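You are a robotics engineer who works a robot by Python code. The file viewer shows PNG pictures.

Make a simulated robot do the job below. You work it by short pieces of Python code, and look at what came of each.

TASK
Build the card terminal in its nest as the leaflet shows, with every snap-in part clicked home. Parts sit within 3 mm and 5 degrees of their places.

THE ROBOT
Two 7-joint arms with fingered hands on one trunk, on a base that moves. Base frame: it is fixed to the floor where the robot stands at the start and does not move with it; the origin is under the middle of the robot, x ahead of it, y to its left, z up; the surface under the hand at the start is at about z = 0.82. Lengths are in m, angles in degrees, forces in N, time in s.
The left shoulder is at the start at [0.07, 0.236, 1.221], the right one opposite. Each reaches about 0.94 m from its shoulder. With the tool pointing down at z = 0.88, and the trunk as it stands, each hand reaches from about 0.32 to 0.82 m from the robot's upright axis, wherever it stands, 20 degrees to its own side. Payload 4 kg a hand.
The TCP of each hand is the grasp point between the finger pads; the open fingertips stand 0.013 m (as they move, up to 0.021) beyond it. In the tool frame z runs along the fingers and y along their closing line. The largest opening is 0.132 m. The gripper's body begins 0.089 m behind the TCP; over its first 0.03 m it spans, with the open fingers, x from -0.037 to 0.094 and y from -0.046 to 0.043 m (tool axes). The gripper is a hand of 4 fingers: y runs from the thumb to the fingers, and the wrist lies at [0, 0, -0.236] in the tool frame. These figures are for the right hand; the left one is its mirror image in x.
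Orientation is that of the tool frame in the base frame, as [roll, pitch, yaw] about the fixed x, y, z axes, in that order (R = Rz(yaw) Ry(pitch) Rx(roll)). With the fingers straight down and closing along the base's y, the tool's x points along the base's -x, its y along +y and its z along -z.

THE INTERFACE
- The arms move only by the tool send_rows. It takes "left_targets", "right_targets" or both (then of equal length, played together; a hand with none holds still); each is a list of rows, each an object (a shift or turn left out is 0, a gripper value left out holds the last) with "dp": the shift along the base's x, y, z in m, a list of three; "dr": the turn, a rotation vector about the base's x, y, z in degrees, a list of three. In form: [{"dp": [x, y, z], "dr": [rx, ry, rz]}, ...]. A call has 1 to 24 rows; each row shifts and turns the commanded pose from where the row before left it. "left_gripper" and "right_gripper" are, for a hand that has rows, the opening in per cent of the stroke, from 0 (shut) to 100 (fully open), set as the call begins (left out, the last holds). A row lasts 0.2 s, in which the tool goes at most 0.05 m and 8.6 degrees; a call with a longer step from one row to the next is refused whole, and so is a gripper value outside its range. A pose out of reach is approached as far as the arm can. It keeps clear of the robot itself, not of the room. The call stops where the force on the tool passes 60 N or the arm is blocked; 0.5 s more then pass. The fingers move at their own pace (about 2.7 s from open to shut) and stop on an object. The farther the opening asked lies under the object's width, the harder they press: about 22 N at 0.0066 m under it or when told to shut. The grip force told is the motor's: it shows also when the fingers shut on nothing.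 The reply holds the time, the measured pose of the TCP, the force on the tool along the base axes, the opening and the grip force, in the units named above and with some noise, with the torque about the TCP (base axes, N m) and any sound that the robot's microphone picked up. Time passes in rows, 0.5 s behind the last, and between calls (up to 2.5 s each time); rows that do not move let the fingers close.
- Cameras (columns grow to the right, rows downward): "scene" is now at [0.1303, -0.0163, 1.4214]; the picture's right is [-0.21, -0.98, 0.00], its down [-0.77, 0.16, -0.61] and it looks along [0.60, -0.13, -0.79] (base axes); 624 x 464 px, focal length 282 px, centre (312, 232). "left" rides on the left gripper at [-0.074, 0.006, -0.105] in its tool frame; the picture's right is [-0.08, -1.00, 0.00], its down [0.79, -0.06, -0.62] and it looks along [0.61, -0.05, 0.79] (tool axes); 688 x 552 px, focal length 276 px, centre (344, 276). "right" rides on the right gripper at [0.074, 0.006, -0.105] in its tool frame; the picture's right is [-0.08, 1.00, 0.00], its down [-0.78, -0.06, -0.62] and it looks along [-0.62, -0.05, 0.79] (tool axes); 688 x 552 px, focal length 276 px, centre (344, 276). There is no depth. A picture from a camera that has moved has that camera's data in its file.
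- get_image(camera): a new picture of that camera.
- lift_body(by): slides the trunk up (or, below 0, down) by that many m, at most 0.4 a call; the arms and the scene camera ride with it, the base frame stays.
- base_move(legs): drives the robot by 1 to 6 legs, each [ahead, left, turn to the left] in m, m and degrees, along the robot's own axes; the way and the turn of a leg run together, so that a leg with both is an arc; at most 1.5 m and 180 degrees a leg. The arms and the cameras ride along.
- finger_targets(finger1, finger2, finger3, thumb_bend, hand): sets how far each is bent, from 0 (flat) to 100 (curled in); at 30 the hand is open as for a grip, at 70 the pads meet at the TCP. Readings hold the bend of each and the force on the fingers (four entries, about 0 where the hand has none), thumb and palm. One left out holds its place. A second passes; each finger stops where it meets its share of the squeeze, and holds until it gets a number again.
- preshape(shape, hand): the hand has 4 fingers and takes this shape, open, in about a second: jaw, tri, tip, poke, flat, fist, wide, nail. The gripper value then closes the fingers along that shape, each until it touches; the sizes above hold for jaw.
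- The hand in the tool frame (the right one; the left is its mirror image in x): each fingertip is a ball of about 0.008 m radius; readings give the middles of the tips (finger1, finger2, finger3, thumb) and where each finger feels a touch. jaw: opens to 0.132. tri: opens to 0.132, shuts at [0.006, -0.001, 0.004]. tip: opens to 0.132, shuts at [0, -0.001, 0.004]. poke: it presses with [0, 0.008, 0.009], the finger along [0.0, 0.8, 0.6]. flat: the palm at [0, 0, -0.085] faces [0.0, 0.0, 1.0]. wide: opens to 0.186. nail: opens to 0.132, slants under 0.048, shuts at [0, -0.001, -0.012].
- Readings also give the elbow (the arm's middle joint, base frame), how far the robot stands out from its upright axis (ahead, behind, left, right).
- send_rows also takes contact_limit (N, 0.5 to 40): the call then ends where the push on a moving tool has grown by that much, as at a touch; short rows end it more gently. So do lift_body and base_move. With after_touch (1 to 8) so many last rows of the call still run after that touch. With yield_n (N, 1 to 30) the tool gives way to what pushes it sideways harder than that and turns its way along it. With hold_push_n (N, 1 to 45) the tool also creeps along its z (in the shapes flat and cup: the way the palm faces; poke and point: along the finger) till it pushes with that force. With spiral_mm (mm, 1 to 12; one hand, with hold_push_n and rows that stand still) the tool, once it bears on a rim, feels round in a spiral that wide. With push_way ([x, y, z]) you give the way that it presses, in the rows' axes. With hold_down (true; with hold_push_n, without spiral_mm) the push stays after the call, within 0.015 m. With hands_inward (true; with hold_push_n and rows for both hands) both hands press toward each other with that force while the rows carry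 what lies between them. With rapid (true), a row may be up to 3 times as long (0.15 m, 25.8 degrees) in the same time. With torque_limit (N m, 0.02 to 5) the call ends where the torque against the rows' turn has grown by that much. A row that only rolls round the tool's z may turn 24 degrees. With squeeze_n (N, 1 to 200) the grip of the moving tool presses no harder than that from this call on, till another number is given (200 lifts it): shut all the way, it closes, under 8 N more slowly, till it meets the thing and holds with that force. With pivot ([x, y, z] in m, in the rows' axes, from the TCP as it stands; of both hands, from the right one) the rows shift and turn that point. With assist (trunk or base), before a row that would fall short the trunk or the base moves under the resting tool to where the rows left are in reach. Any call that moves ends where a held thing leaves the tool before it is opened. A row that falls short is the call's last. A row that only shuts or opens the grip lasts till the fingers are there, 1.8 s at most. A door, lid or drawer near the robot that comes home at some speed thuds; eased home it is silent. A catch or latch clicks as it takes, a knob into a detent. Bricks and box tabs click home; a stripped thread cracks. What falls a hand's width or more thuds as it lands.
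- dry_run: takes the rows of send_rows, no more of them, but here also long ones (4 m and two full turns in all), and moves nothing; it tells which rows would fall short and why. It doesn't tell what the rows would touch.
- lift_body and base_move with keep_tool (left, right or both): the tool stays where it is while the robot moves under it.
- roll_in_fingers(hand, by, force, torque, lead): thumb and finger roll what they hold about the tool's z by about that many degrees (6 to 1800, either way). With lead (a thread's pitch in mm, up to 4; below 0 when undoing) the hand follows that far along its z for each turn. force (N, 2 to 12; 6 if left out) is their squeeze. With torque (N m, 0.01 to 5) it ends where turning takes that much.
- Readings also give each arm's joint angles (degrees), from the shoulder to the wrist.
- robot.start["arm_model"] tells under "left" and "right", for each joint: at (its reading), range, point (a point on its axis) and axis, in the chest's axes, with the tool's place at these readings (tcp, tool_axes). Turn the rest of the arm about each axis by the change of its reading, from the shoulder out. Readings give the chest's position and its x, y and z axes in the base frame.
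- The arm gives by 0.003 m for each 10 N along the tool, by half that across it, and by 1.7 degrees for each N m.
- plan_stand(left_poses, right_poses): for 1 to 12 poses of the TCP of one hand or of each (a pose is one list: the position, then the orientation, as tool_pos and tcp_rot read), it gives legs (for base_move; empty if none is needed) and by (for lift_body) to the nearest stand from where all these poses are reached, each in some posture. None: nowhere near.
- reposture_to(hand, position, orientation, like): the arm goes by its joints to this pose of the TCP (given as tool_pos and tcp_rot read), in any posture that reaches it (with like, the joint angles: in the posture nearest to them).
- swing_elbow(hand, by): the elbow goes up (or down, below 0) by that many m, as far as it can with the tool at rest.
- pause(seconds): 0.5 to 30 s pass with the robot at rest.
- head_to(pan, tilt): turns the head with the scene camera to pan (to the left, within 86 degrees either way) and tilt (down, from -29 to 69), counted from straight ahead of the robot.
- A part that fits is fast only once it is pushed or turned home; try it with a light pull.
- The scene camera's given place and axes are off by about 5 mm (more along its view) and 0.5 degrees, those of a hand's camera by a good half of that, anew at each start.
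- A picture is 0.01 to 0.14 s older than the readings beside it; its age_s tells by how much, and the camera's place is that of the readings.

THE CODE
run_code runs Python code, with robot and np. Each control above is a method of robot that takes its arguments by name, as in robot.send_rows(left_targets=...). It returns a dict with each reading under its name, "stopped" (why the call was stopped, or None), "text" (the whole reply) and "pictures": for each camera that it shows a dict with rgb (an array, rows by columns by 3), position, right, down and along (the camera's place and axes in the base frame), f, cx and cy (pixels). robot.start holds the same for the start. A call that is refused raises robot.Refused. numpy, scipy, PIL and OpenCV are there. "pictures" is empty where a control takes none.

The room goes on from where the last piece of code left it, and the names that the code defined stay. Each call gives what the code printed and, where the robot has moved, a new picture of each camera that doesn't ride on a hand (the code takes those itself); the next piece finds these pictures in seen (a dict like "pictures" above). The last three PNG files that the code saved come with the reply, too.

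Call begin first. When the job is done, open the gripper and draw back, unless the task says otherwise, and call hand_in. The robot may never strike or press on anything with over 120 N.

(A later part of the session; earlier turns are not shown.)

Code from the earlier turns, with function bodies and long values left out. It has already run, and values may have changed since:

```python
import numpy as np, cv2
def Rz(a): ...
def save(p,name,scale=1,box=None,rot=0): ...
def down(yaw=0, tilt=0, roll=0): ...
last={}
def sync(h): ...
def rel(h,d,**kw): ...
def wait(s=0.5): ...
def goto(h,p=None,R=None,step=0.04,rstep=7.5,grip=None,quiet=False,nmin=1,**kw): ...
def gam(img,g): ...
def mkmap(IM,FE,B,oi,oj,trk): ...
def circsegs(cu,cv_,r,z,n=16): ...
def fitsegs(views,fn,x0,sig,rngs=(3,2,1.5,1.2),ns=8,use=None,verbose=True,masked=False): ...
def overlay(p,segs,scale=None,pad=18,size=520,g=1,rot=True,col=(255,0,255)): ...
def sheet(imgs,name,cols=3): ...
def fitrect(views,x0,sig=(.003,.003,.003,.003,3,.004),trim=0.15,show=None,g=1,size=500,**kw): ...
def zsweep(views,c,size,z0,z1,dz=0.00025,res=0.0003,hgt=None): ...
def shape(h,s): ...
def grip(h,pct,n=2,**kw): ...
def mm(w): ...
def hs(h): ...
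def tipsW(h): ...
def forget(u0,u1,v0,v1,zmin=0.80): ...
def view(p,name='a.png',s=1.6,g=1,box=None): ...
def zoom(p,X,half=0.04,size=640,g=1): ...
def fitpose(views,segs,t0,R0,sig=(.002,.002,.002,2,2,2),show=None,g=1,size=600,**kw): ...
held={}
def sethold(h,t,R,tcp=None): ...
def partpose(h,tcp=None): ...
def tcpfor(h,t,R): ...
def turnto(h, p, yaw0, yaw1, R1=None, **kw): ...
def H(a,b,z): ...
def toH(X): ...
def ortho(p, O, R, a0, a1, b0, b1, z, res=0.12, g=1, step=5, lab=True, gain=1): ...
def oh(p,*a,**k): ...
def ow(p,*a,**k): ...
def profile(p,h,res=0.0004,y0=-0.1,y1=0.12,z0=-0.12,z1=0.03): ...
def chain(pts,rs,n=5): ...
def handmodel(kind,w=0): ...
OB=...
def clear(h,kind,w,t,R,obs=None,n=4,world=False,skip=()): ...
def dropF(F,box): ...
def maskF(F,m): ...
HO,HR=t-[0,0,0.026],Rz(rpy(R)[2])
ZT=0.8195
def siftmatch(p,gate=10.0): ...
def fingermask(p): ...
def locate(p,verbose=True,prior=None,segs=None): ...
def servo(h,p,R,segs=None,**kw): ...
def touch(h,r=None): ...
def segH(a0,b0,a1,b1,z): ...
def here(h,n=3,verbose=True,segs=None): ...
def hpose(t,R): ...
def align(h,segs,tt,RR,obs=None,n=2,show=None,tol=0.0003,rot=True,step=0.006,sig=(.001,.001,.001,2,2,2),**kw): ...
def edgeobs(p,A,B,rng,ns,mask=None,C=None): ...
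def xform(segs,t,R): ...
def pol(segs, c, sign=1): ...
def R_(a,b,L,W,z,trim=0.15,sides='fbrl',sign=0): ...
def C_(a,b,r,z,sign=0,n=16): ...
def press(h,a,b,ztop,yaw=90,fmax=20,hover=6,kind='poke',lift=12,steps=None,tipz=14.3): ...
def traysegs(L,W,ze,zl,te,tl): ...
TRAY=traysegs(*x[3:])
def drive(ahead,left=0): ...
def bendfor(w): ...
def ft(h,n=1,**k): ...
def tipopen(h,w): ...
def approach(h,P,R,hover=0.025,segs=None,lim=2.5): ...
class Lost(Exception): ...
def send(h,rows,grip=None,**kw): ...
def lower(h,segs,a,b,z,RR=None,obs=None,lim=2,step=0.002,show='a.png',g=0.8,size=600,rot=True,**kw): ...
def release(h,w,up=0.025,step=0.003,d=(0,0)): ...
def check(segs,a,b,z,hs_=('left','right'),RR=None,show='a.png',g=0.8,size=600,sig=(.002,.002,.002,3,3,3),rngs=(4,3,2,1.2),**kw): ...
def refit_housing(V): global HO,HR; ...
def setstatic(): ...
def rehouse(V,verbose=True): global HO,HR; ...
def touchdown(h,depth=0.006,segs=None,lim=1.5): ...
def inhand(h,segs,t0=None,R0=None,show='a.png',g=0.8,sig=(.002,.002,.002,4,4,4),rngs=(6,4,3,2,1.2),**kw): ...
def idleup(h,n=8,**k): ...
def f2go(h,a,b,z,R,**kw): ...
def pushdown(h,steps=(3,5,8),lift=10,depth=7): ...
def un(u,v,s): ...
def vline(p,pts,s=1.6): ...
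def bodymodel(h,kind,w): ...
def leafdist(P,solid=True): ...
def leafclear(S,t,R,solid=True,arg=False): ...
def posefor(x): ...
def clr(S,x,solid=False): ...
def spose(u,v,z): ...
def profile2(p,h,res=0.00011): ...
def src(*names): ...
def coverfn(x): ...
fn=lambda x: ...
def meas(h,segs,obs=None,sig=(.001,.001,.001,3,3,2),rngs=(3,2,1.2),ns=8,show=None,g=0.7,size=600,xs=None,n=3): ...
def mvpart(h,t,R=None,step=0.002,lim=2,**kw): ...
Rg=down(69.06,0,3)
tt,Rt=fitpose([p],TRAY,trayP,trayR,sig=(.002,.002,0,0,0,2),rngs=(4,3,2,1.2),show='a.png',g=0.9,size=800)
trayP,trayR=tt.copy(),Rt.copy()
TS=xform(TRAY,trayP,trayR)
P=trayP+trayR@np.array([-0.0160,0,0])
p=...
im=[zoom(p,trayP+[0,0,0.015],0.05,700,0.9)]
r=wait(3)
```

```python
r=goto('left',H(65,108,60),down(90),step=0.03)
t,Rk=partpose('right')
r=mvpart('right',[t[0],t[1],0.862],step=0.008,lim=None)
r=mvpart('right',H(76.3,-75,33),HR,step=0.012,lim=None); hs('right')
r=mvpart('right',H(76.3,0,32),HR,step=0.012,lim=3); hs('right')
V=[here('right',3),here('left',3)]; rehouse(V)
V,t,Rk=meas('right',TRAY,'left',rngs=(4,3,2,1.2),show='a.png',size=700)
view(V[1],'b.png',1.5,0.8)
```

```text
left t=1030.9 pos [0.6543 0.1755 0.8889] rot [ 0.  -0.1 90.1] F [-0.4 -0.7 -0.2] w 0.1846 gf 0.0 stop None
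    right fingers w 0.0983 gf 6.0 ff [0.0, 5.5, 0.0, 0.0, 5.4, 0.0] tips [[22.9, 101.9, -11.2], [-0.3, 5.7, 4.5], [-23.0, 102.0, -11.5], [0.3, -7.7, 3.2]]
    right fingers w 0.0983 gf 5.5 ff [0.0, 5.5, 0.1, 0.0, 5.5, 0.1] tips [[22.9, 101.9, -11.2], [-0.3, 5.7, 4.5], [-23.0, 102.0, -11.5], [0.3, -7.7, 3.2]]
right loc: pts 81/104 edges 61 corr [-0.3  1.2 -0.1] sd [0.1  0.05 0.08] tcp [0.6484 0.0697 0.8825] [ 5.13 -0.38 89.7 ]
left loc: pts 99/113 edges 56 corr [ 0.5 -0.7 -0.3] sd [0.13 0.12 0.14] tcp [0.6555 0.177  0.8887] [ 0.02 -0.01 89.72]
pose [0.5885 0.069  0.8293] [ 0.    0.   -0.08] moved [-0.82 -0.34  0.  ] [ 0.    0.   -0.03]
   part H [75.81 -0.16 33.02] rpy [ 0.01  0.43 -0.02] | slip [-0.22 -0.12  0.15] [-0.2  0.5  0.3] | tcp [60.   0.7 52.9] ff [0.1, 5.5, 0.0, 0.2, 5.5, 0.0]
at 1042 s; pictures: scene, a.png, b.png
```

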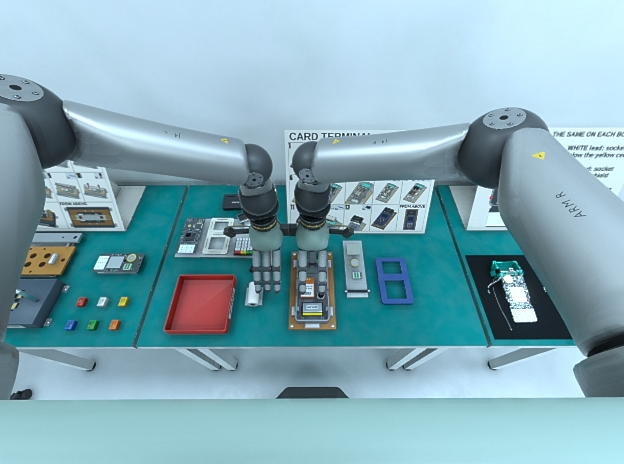

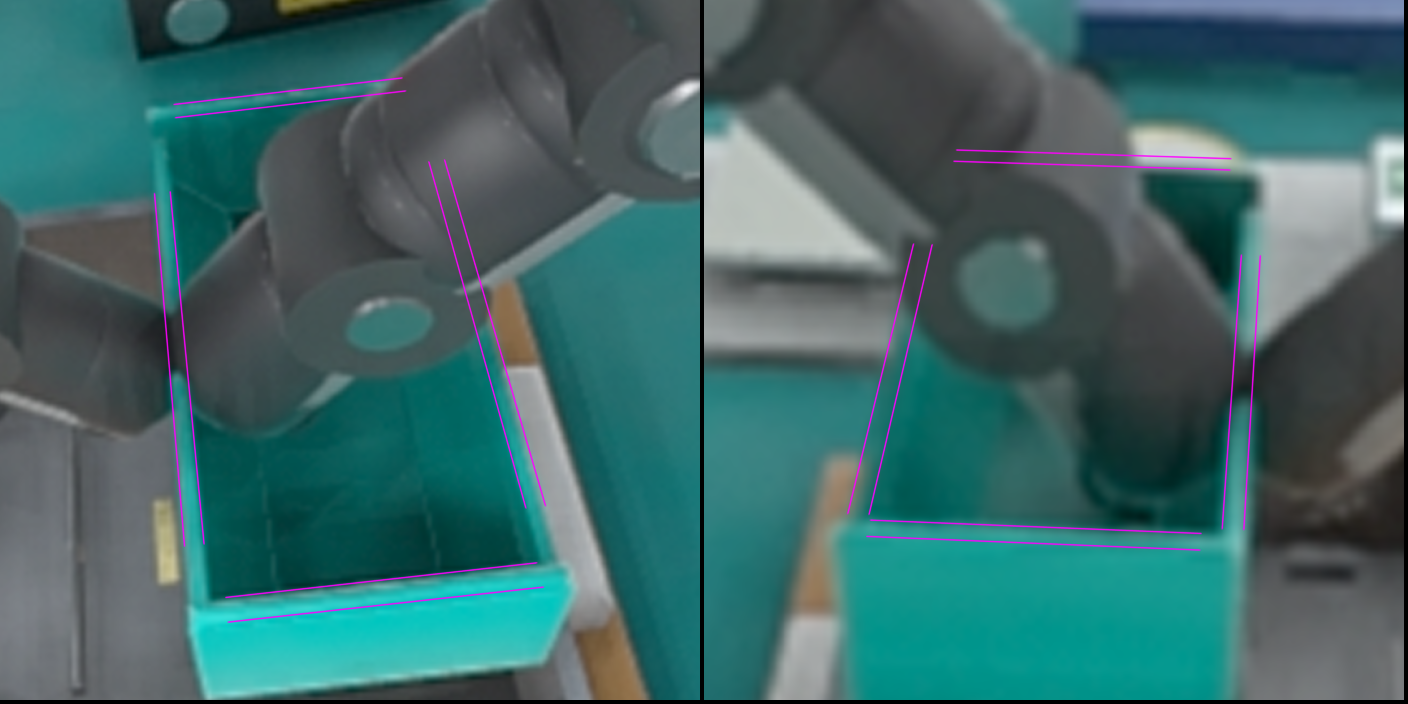

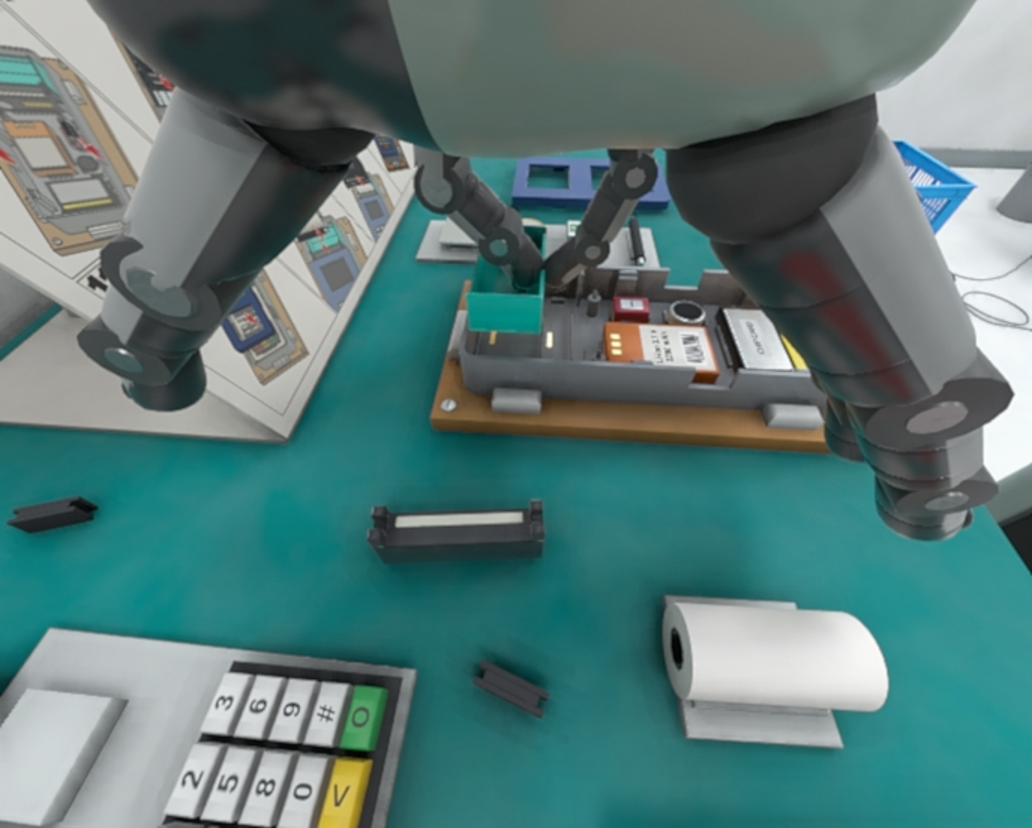

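```python
for zb,stp in ((24,0.003),(14,0.003),(9,0.002),(8,0.001)):
    r=mvpart('right',H(76.3,0,zb),HR,step=stp,lim=1.5)
    V,t,Rk=meas('right',TRAY,'left',rngs=(3,2,1.2),sig=(.0007,.0007,.0007,1.5,1.5,1))
    if not r['ok']: break
hs('right')
sheet([overlay(q,xform(TRAY,t,Rk),g=0.8,size=800,pad=30) for q in V],'a.png')
```

```text
part H [76.94 -0.   23.98] rpy [-0.33  0.03  0.06] | slip [ 0.02  0.1  -0.09] [0.1 0.  0.1] | tcp [60.9  0.9 43.9] ff [0.0, 5.5, 0.0, 0.0, 5.4, 0.0]
   part H [76.22 -0.58 13.27] rpy [ 0.07  0.57 -0.16] | slip [-0.04 -0.01 -0.18] [ 0.   0.5 -0.2] | tcp [60.3  0.2 33.4] ff [0.0, 5.4, 0.1, 0.0, 5.5, 0.0]
   part H [76.29  0.28  9.24] rpy [ 0.63 -0.7  -0.24] | slip [ 0.37  0.49 -0.39] [ 0.6 -0.9 -0.1] | tcp [59.8  0.6 29.6] ff [0.0, 5.5, 0.1, 0.0, 5.6, 0.1]
   part H [76.65  0.64  7.75] rpy [-0.28  0.03  0.44] | slip [-0.27 -0.25  0.29] [-0.3  0.1  0.3] | tcp [60.7  1.3 28. ] ff [0.0, 5.5, 0.1, 0.1, 5.4, 0.0]
    right fingers w 0.0983 gf 5.8 ff [0.0, 5.5, 0.1, 0.1, 5.4, 0.0] tips [[22.9, 101.9, -11.2], [-0.3, 5.7, 4.5], [-23.0, 102.0, -11.5], [0.3, -7.7, 3.2]]
at 1050 s; pictures: scene, a.png
```

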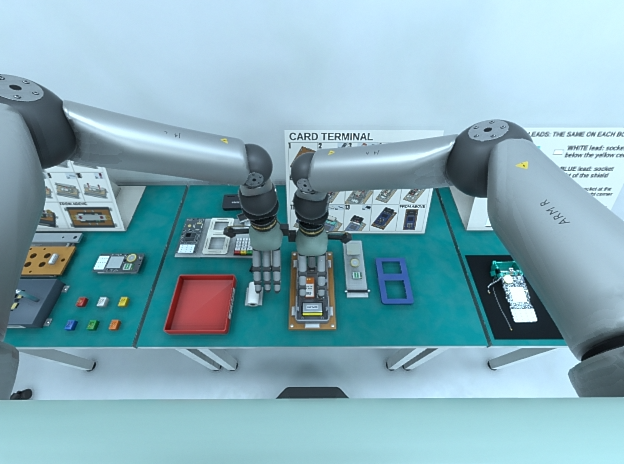

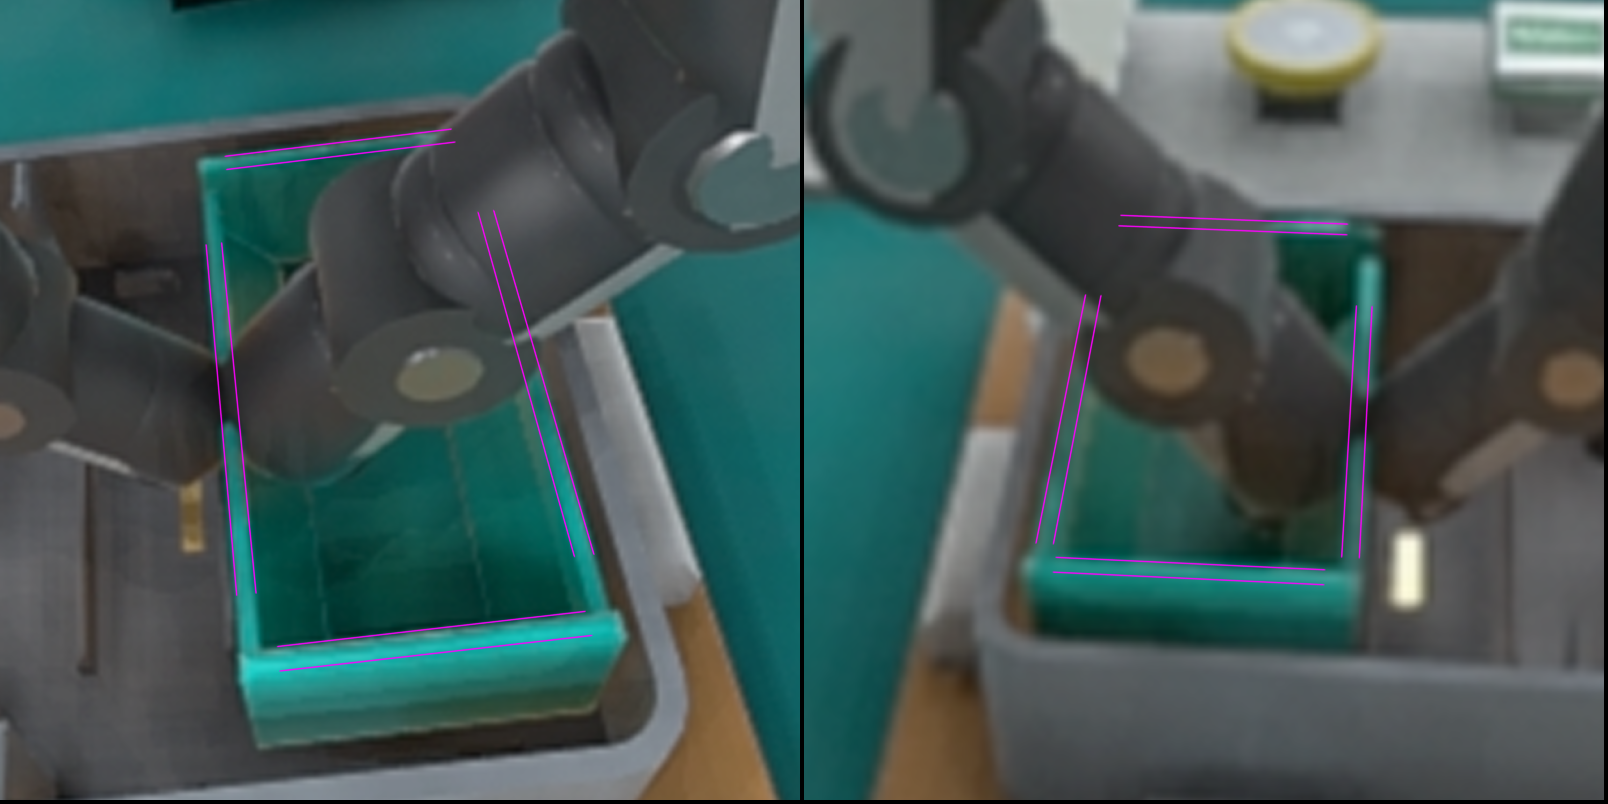

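```python
for zb,stp in ((6,0.0007),(2.0,0.0007)):
    r=mvpart('right',H(76.3,0,zb),HR,step=stp,lim=1.5)
    V,t,Rk=meas('right',TRAY,'left',rngs=(3,2,1.2),sig=(.0007,.0007,.0007,1.5,1.5,1))
    if not r['ok']: break
hs('right'); touch('right',wait(0.5))
sheet([overlay(q,xform(TRAY,t,Rk),g=0.8,size=800,pad=30) for q in V],'a.png')
```

```text
part H [75.99 -0.21  6.16] rpy [-0.39 -0.12  0.28] | slip [ 0.08 -0.11  0.11] [-0.1 -0.2 -0.2] | tcp [59.9  0.5 26.3] ff [0.0, 5.5, 0.0, 0.1, 5.6, 0.1]
   part H [75.8  -0.53  2.34] rpy [ 0.49  0.25 -0.04] | slip [ 0.01  0.51 -0.38] [0.4 0.4 0.3] | tcp [59.7 -0.3 22.9] ff [0.0, 5.7, 0.0, 0.0, 5.5, 0.1]
    right fingers w 0.0986 gf 5.6 ff [0.0, 5.7, 0.0, 0.0, 5.5, 0.1] tips [[22.9, 101.9, -11.2], [-0.3, 5.7, 4.5], [-23.0, 102.0, -11.5], [0.3, -7.7, 3.2]]
    ['right_mean force: [-0.07, 0.48, 0.18]', 'right_touch: [-, [0.0, 0.0003, 0.0053], -, [0.0003, -0.0007, 0.004]]']
at 1055 s; pictures: scene, a.png
```

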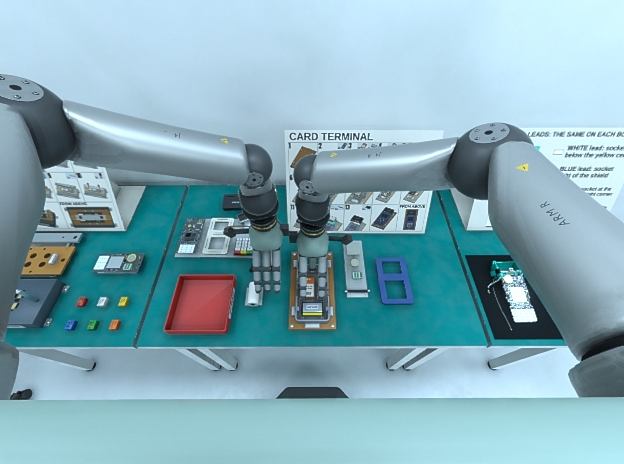

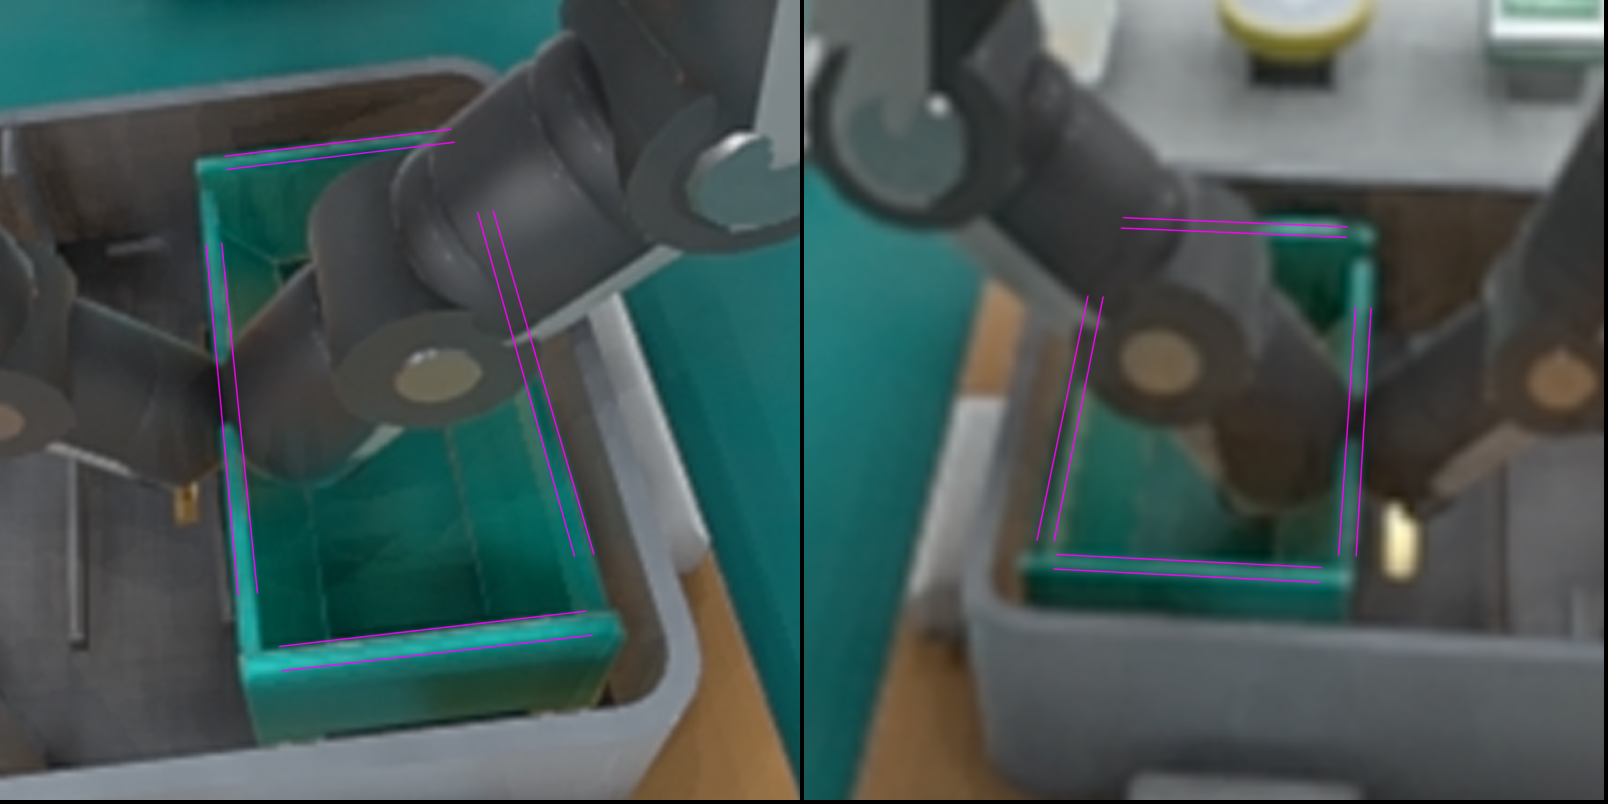

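```python
r=rel('right',[0.0003,0.0003,-0.002],step=0.0006,contact_limit=2,quiet=True); touch('right',r)
V,t,Rk=meas('right',TRAY,'left',rngs=(3,2,1.2),sig=(.0007,.0007,.0007,1.5,1.5,1)); touch('right',wait(0.5))
```

```text
>> stopped in row 4 (right hand): the force on the tool changed by as much as was asked; the commanded pose now lies on the row's line, as far along as the tool got
    ['right_touch: [-, [0.0007, 0.0007, 0.0053], -, [0.0001, -0.0015, 0.004]]']
   part H [76.45 -0.26  1.82] rpy [ 0.01 -0.36 -0.14] | slip [-0.2  -0.28  0.17] [-0.5 -0.6 -0.1] | tcp [60.6  0.2 22.2] ff [0.0, 5.7, 0.0, 0.0, 5.8, 0.0]
    ['right_mean force: [0.24, 0.5, 1.29]', 'right_touch: [-, [0.0002, 0.001, 0.0044], -, [0.0002, -0.0006, 0.0041]]']
at 1058 s; pictures: scene
```

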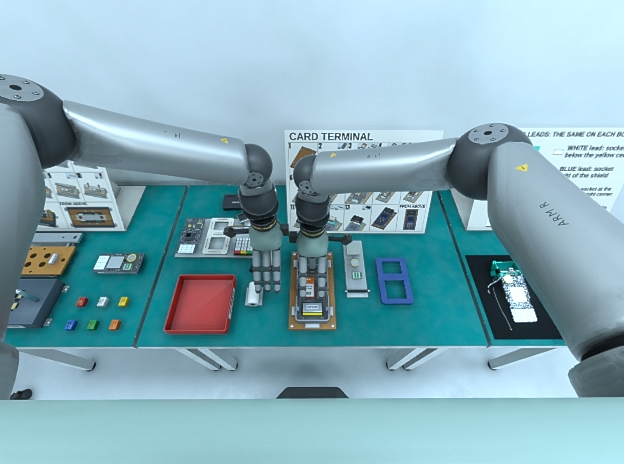

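```python
for F in (3,5):
    r=send('right',[{'dp':[0,0,0]}]*6,hold_push_n=F,push_way=[0,0,-1]); sync('right'); touch('right',r)
    if 'heard' in r['text']: break
V,t,Rk=meas('right',TRAY,'left',rngs=(3,2,1.2),sig=(.001,.001,.001,1.5,1.5,1),show='a.png')
```

```text
>> heard: snap
    ['right_mean force: [0.18, 0.45, 2.8]', 'right_touch: [-, [0.0005, 0.0006, 0.0046], -, [-0.0002, -0.0013, 0.0046]]']
   part H [76.09 -0.14  2.13] rpy [ 0.09 -0.03 -0.33] | slip [0.07 0.05 0.42] [ 0.1  0.3 -0.2] | tcp [60.1  0.3 22.1] ff [0.0, 6.2, 0.1, 0.0, 6.3, 0.1]
at 1061 s; pictures: scene, a.png
```

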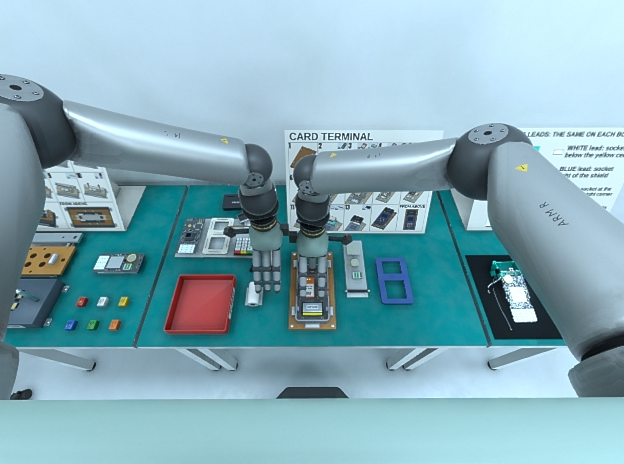

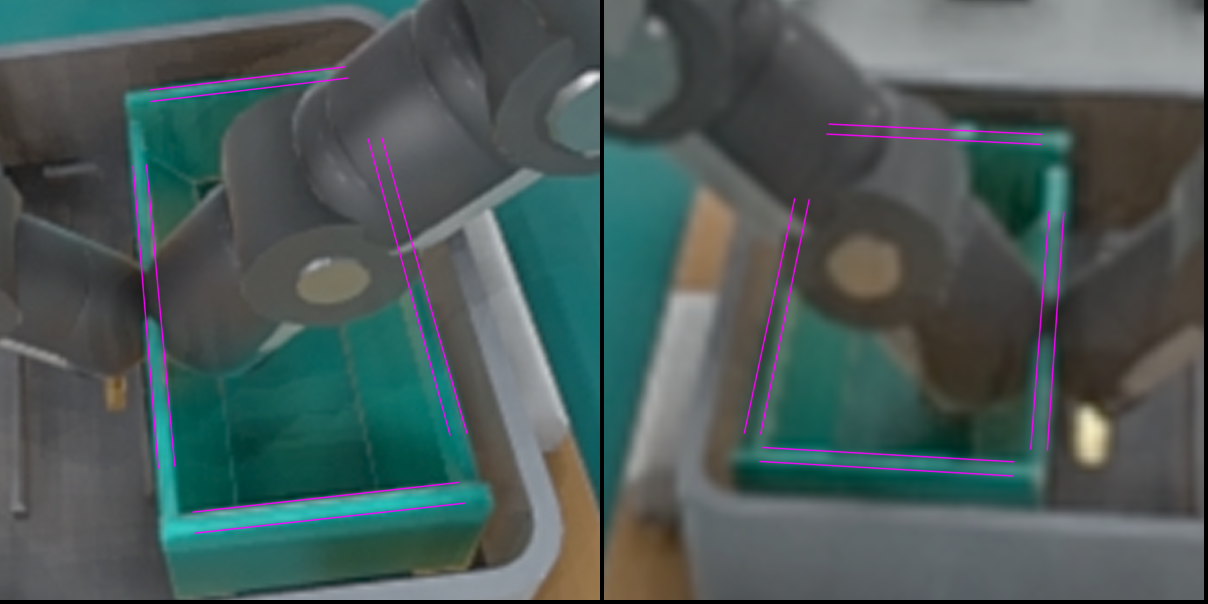

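```python
r=grip('right',mm(10),4); hs('right')
r=rel('right',[0,0,0.04],step=0.005,contact_limit=3,quiet=True); print(r['ok'])
V=[here('right',3,False),here('left',3,False)]
t,Rk=fitpose(V,TRAY,H(76.1,0,2.2),HR,sig=(.001,.001,.001,1,1,1),rngs=(3,2,1.2)); print(toH(t))
OB.update({'trayN':(58.9,60.7,-31.8,31.8,2,19.2),'trayF':(91.5,93.3,-31.8,31.8,2,19.2),'trayL':(58.9,93.3,29.6,31.8,2,23.9),'trayR':(58.9,93.3,-31.8,-29.6,2,23.9),'trayB':(58.9,93.3,-31.8,31.8,2,4.3)})
forget(0.45,0.53,-0.13,-0.04)
PV=[V[1]]
r=goto('right',H(30,-60,75),down(90),step=0.03); shape('right','jaw'); shape('right','wide')
for P,yw in (([0.670,0.215,0.885],90),([0.665,0.19,0.885],170),([0.640,0.19,0.885],230)):
    r=goto('left',P,down(yw),step=0.03); PV.append(here('left',4))
sheet([zoom(q,[0.675,0.187,0.835],0.05,800,0.6) for q in PV],'a.png',2)
```

```text
right tip w 0.0121 gf 0.1 ff [0.1, 0.0, 0.1, 0.1, 1.9, 0.0] tips [[23.2, 102.6, -11.8], [0.2, 12.9, 5.2], [-22.8, 101.1, -9.6], [0.3, -16.5, 2.7]]
True
pose [0.6652 0.0688 0.8316] [ 0.05 -0.53 -0.25] moved [ 0.63 -0.09  0.09] [ 0.04 -0.53 -0.18]
[76.7258 -0.0888  2.2946]
right t=1066.8 pos [0.6183 0.0077 0.9054] rot [ 0.  -0.4 90. ] F [ 0.2 -0.7  0.3] w 0.0101 gf 0.0 stop None
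left t=1069.6 pos [0.6692 0.2154 0.8856] rot [ 0.1  0.  89.8] F [ 0.  -0.2  0.3] w 0.1846 gf 0.0 stop None
left loc: pts 59/66 edges 48 corr [ 0.8 -0.1  0.3] sd [0.17 0.24 0.22] tcp [0.6699 0.2155 0.8859] [ 0.07 -0.02 89.77]
left t=1072.7 pos [0.6652 0.1882 0.8844] rot [ -0.2  -0.1 170.5] F [-0.9 -0.4  0.5] w 0.1846 gf 0.0 stop None
left loc: pts 128/143 edges 38 corr [-0.1  1.2 -0.2] sd [0.08 0.08 0.08] tcp [0.665  0.1895 0.884 ] [ -0.2   -0.07 170.32]
left t=1075.3 pos [0.64   0.1891 0.8858] rot [  -0.2    0.  -130.1] F [-0.8  0.  -0.2] w 0.1846 gf 0.0 stop None
left loc: pts 32/39 edges 22 corr [-0.6  0.5 -0.9] sd [0.14 0.06 0.12] tcp [0.6396 0.1895 0.8852] [  -0.2    -0.08 -130.36]
at 1076 s; pictures: scene, a.png
```

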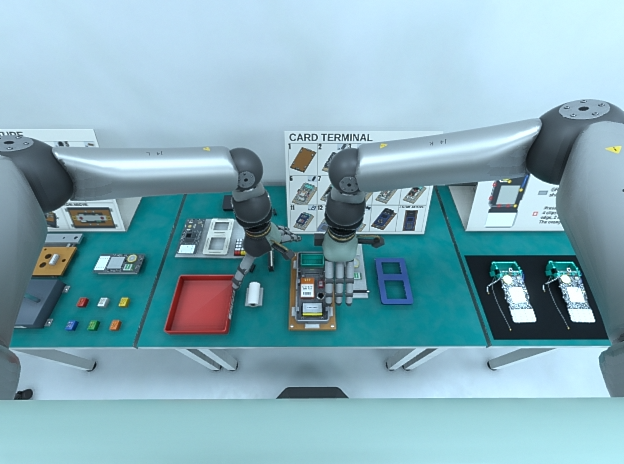

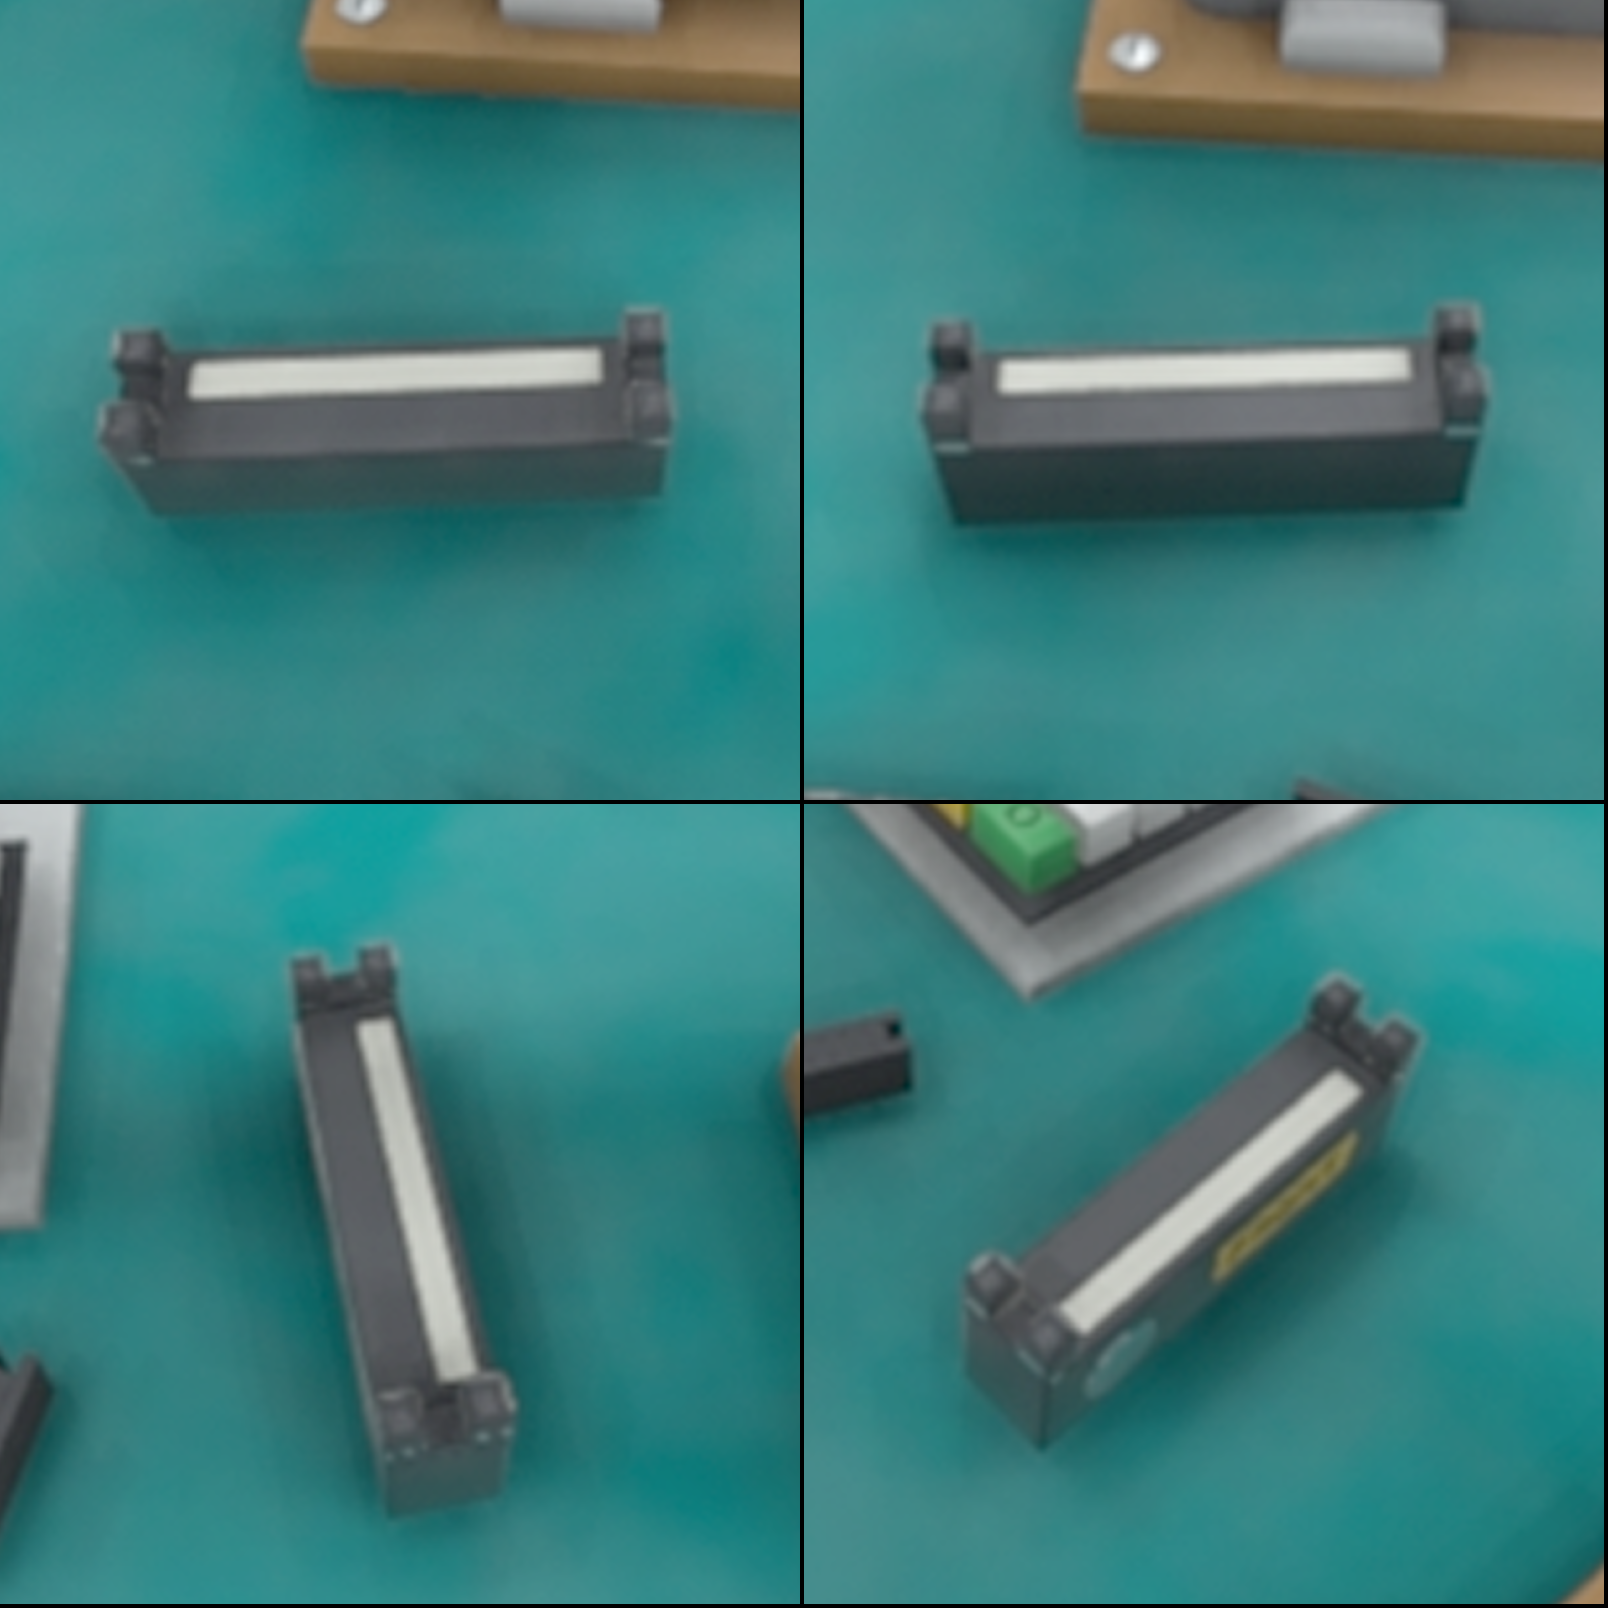

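```python
def vis_box(L,W,z0,z1,trim=0.15):
    return None
def prn(x):
    u,v,yaw,Hb,sl,sw,so,L,W=x
    s=R_(so,0,sw,sl,Hb,0.1,sign=1)                      # strip 0..3
    s+=R_(0,0,W,L,Hb,0.15,'fb')                         # top long edges 4 (front) 5 (back)
    s+=R_(0,0,W,L,0,0.15,'fbrl')                        # bottom 6..9
    return xform(s,np.array([u,v,ZT]),Rz(yaw))
x=fitsegs(PV,lambda x:prn(x)[:4],[0.675,0.187,95,19,54,4.5,-3.5,66,14],[.003,.003,3,4,3,1,0,0,0],rngs=(8,5,3,2,1.2))
def useP(vi,si):
    if si<6: return True
    c=Rz(x[2]).T@(PV[vi]['position']-[x[0],x[1],0])*1e3
    return {6:c[0]<-15,7:c[0]>15,8:c[1]<-45,9:c[1]>45}[si]
x=fitsegs(PV,prn,x,[.002,.002,2,2,2,1,1,2,1],rngs=(3,2,1.5,1.2),use=useP); prnx=x.copy()
sheet([overlay(q,prn(x),g=0.6,size=750) for q in PV],'a.png',2)
```

```text
fit [ 0.67475  0.18888 96.48935 19.86887 50.37421  4.44392 -3.5     66.      14.     ] sd [0.00004 0.00003 0.13443 0.06874 0.06494 0.05435 0.      0.      0.     ] med|r| 0.11 n=128
fit [ 0.67473  0.18918 96.4487  19.83321 50.38128  4.44357 -3.80565 65.56297 12.08432] sd [0.00004 0.00003 0.0937  0.05479 0.06488 0.05387 0.0415  0.15584 0.06337] med|r| 0.13 n=230
at 1076 s; pictures: a.png
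```

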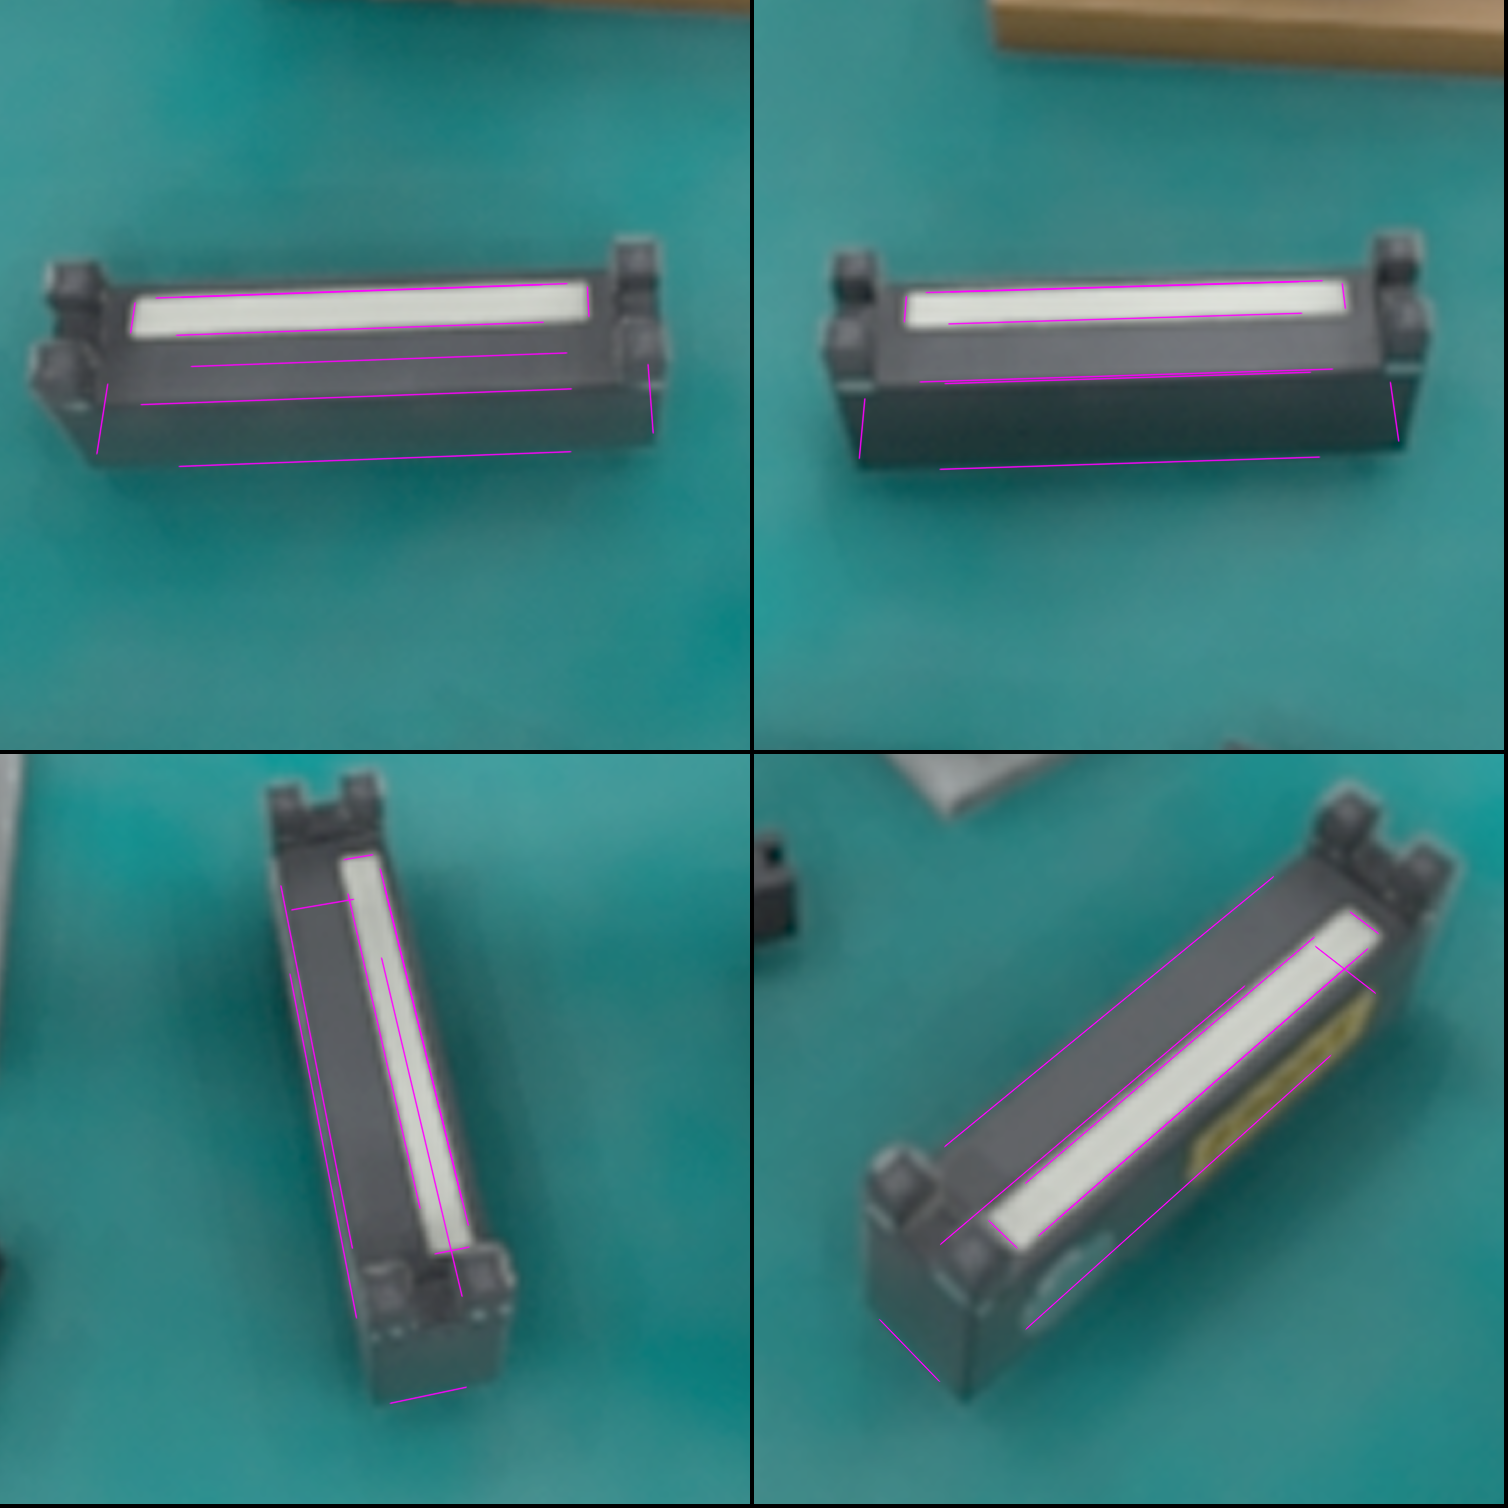

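```python
Pp=np.array([prnx[0],prnx[1],ZT]); Rp=Rz(prnx[2])
sheet([ortho(q,Pp,Rp,-12,12,-38,38,19.8,res=0.06,g=0.5,step=2) for q in PV[1:]]+[ortho(q,Pp,Rp,-12,12,-38,38,0,res=0.06,g=0.5,step=2) for q in (PV[1],PV[3])],'a.png',1)
for b in (-30.5,30.5):
    for a in (-5,4):
        c=Pp+Rp@np.array([a,b,0])/1e3; print(a,b,zsweep(PV,c[:2],0.007,ZT+0.02,ZT+0.034))
```

```text
-5 -30.5 (np.float64(0.84175), np.float64(0.578))
4 -30.5 (np.float64(0.847), np.float64(0.576))
-5 30.5 (np.float64(0.8445), np.float64(0.373))
4 30.5 (np.float64(0.851), np.float64(0.459))
at 1076 s; pictures: none, as the robot has not moved
```

```python
sheet([ortho(q,Pp,Rp,-12,12,-38,38,19.8,res=0.07,g=0.5,step=2) for q in PV[1:]]+[ortho(q,Pp,Rp,-12,12,-38,38,0,res=0.07,g=0.5,step=2) for q in (PV[1],PV[3])],'a.png',1)
```

```text
at 1076 s; pictures: a.png
```

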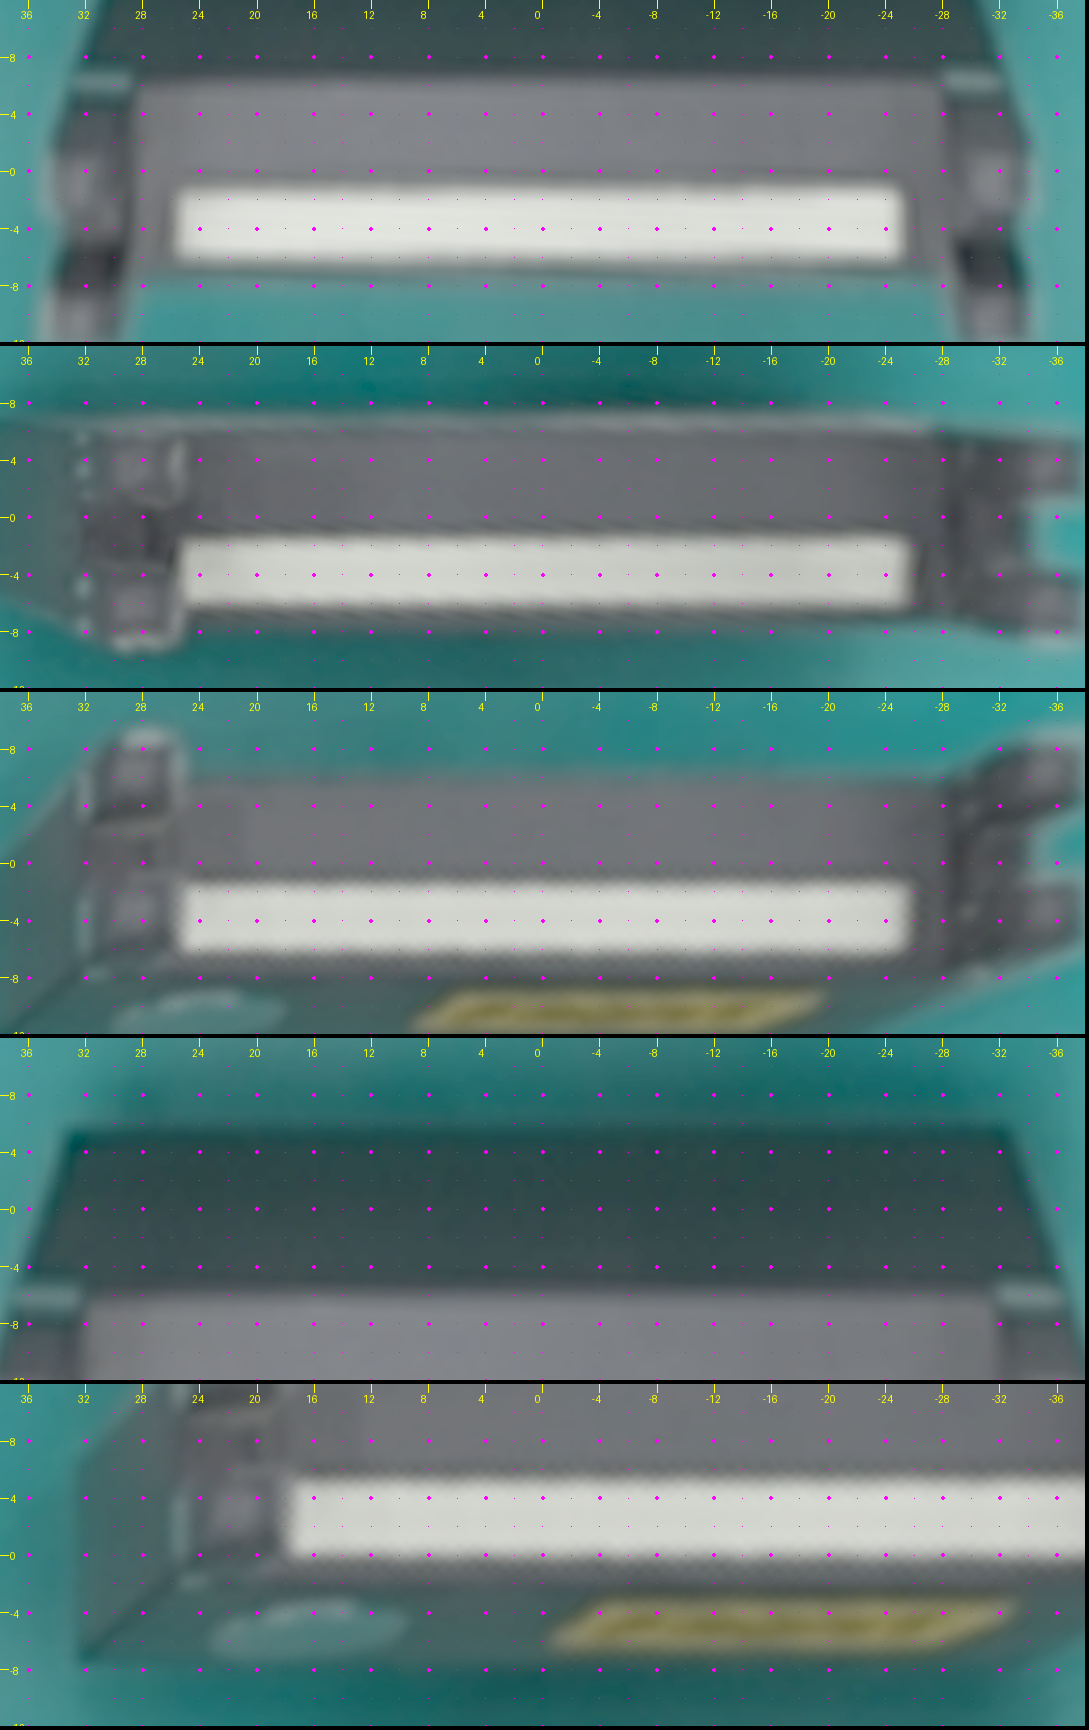

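```python
PRN=R_(-3.05,0,4.45,50.4,19.83,0.08,sign=1)+R_(0,0,14,65.5,19.8,0.15,'b')
Pp=Pp+Rp@np.array([-0.00075,0,0]); PS=xform(PRN,Pp,Rp)
goto('right',H(45,-110,62),down(90),step=0.03)
goto('left',[Pp[0],Pp[1],0.895],down(186.45),step=0.03)
shape('left','jaw'); 
for w in (12,27):
    grip('left',mm(w),6); grip('left',mm(w),6); hs('left')
Rg=down(186.45)
p=servo('left',[Pp[0],Pp[1],0.868],Rg,segs=PS,step=0.01)
save(overlay(p,PS,g=0.6,size=900,pad=50),'a.png')
```

```text
right t=1076.7 pos [ 0.6321 -0.0408  0.8915] rot [ 0.1 -0.4 90. ] F [-0.5 -0.6  0.4] w 0.1854 gf 0.1 stop None
left t=1078.3 pos [0.6751 0.1886 0.8939] rot [   0.     0.2 -173.7] F [-1.4 -0.8  0.5] w 0.1846 gf 0.1 stop None
    left jaw w 0.0115 gf 0.1 ff [0.1, 0.1, 0.0, 0.0, 0.0, 0.1] tips [[-23.1, 14.0, 6.2], [-0.1, 13.9, 4.7], [23.1, 14.7, 5.8], [0.8, -15.4, 2.9]]
    left jaw w 0.0266 gf 0.1 ff [0.1, 0.0, 0.1, 0.0, 0.0, 0.1] tips [[-23.2, 21.8, 5.3], [-0.2, 21.4, 5.2], [23.3, 21.5, 5.5], [0.7, -22.9, 3.9]]
left loc: pts 99/111 edges 41 corr [-1.   0.7  0.7] sd [0.1  0.06 0.09] tcp [0.675  0.1887 0.8683] [   0.01   -0.32 -173.5 ]
at 1090 s; pictures: scene, a.png
```

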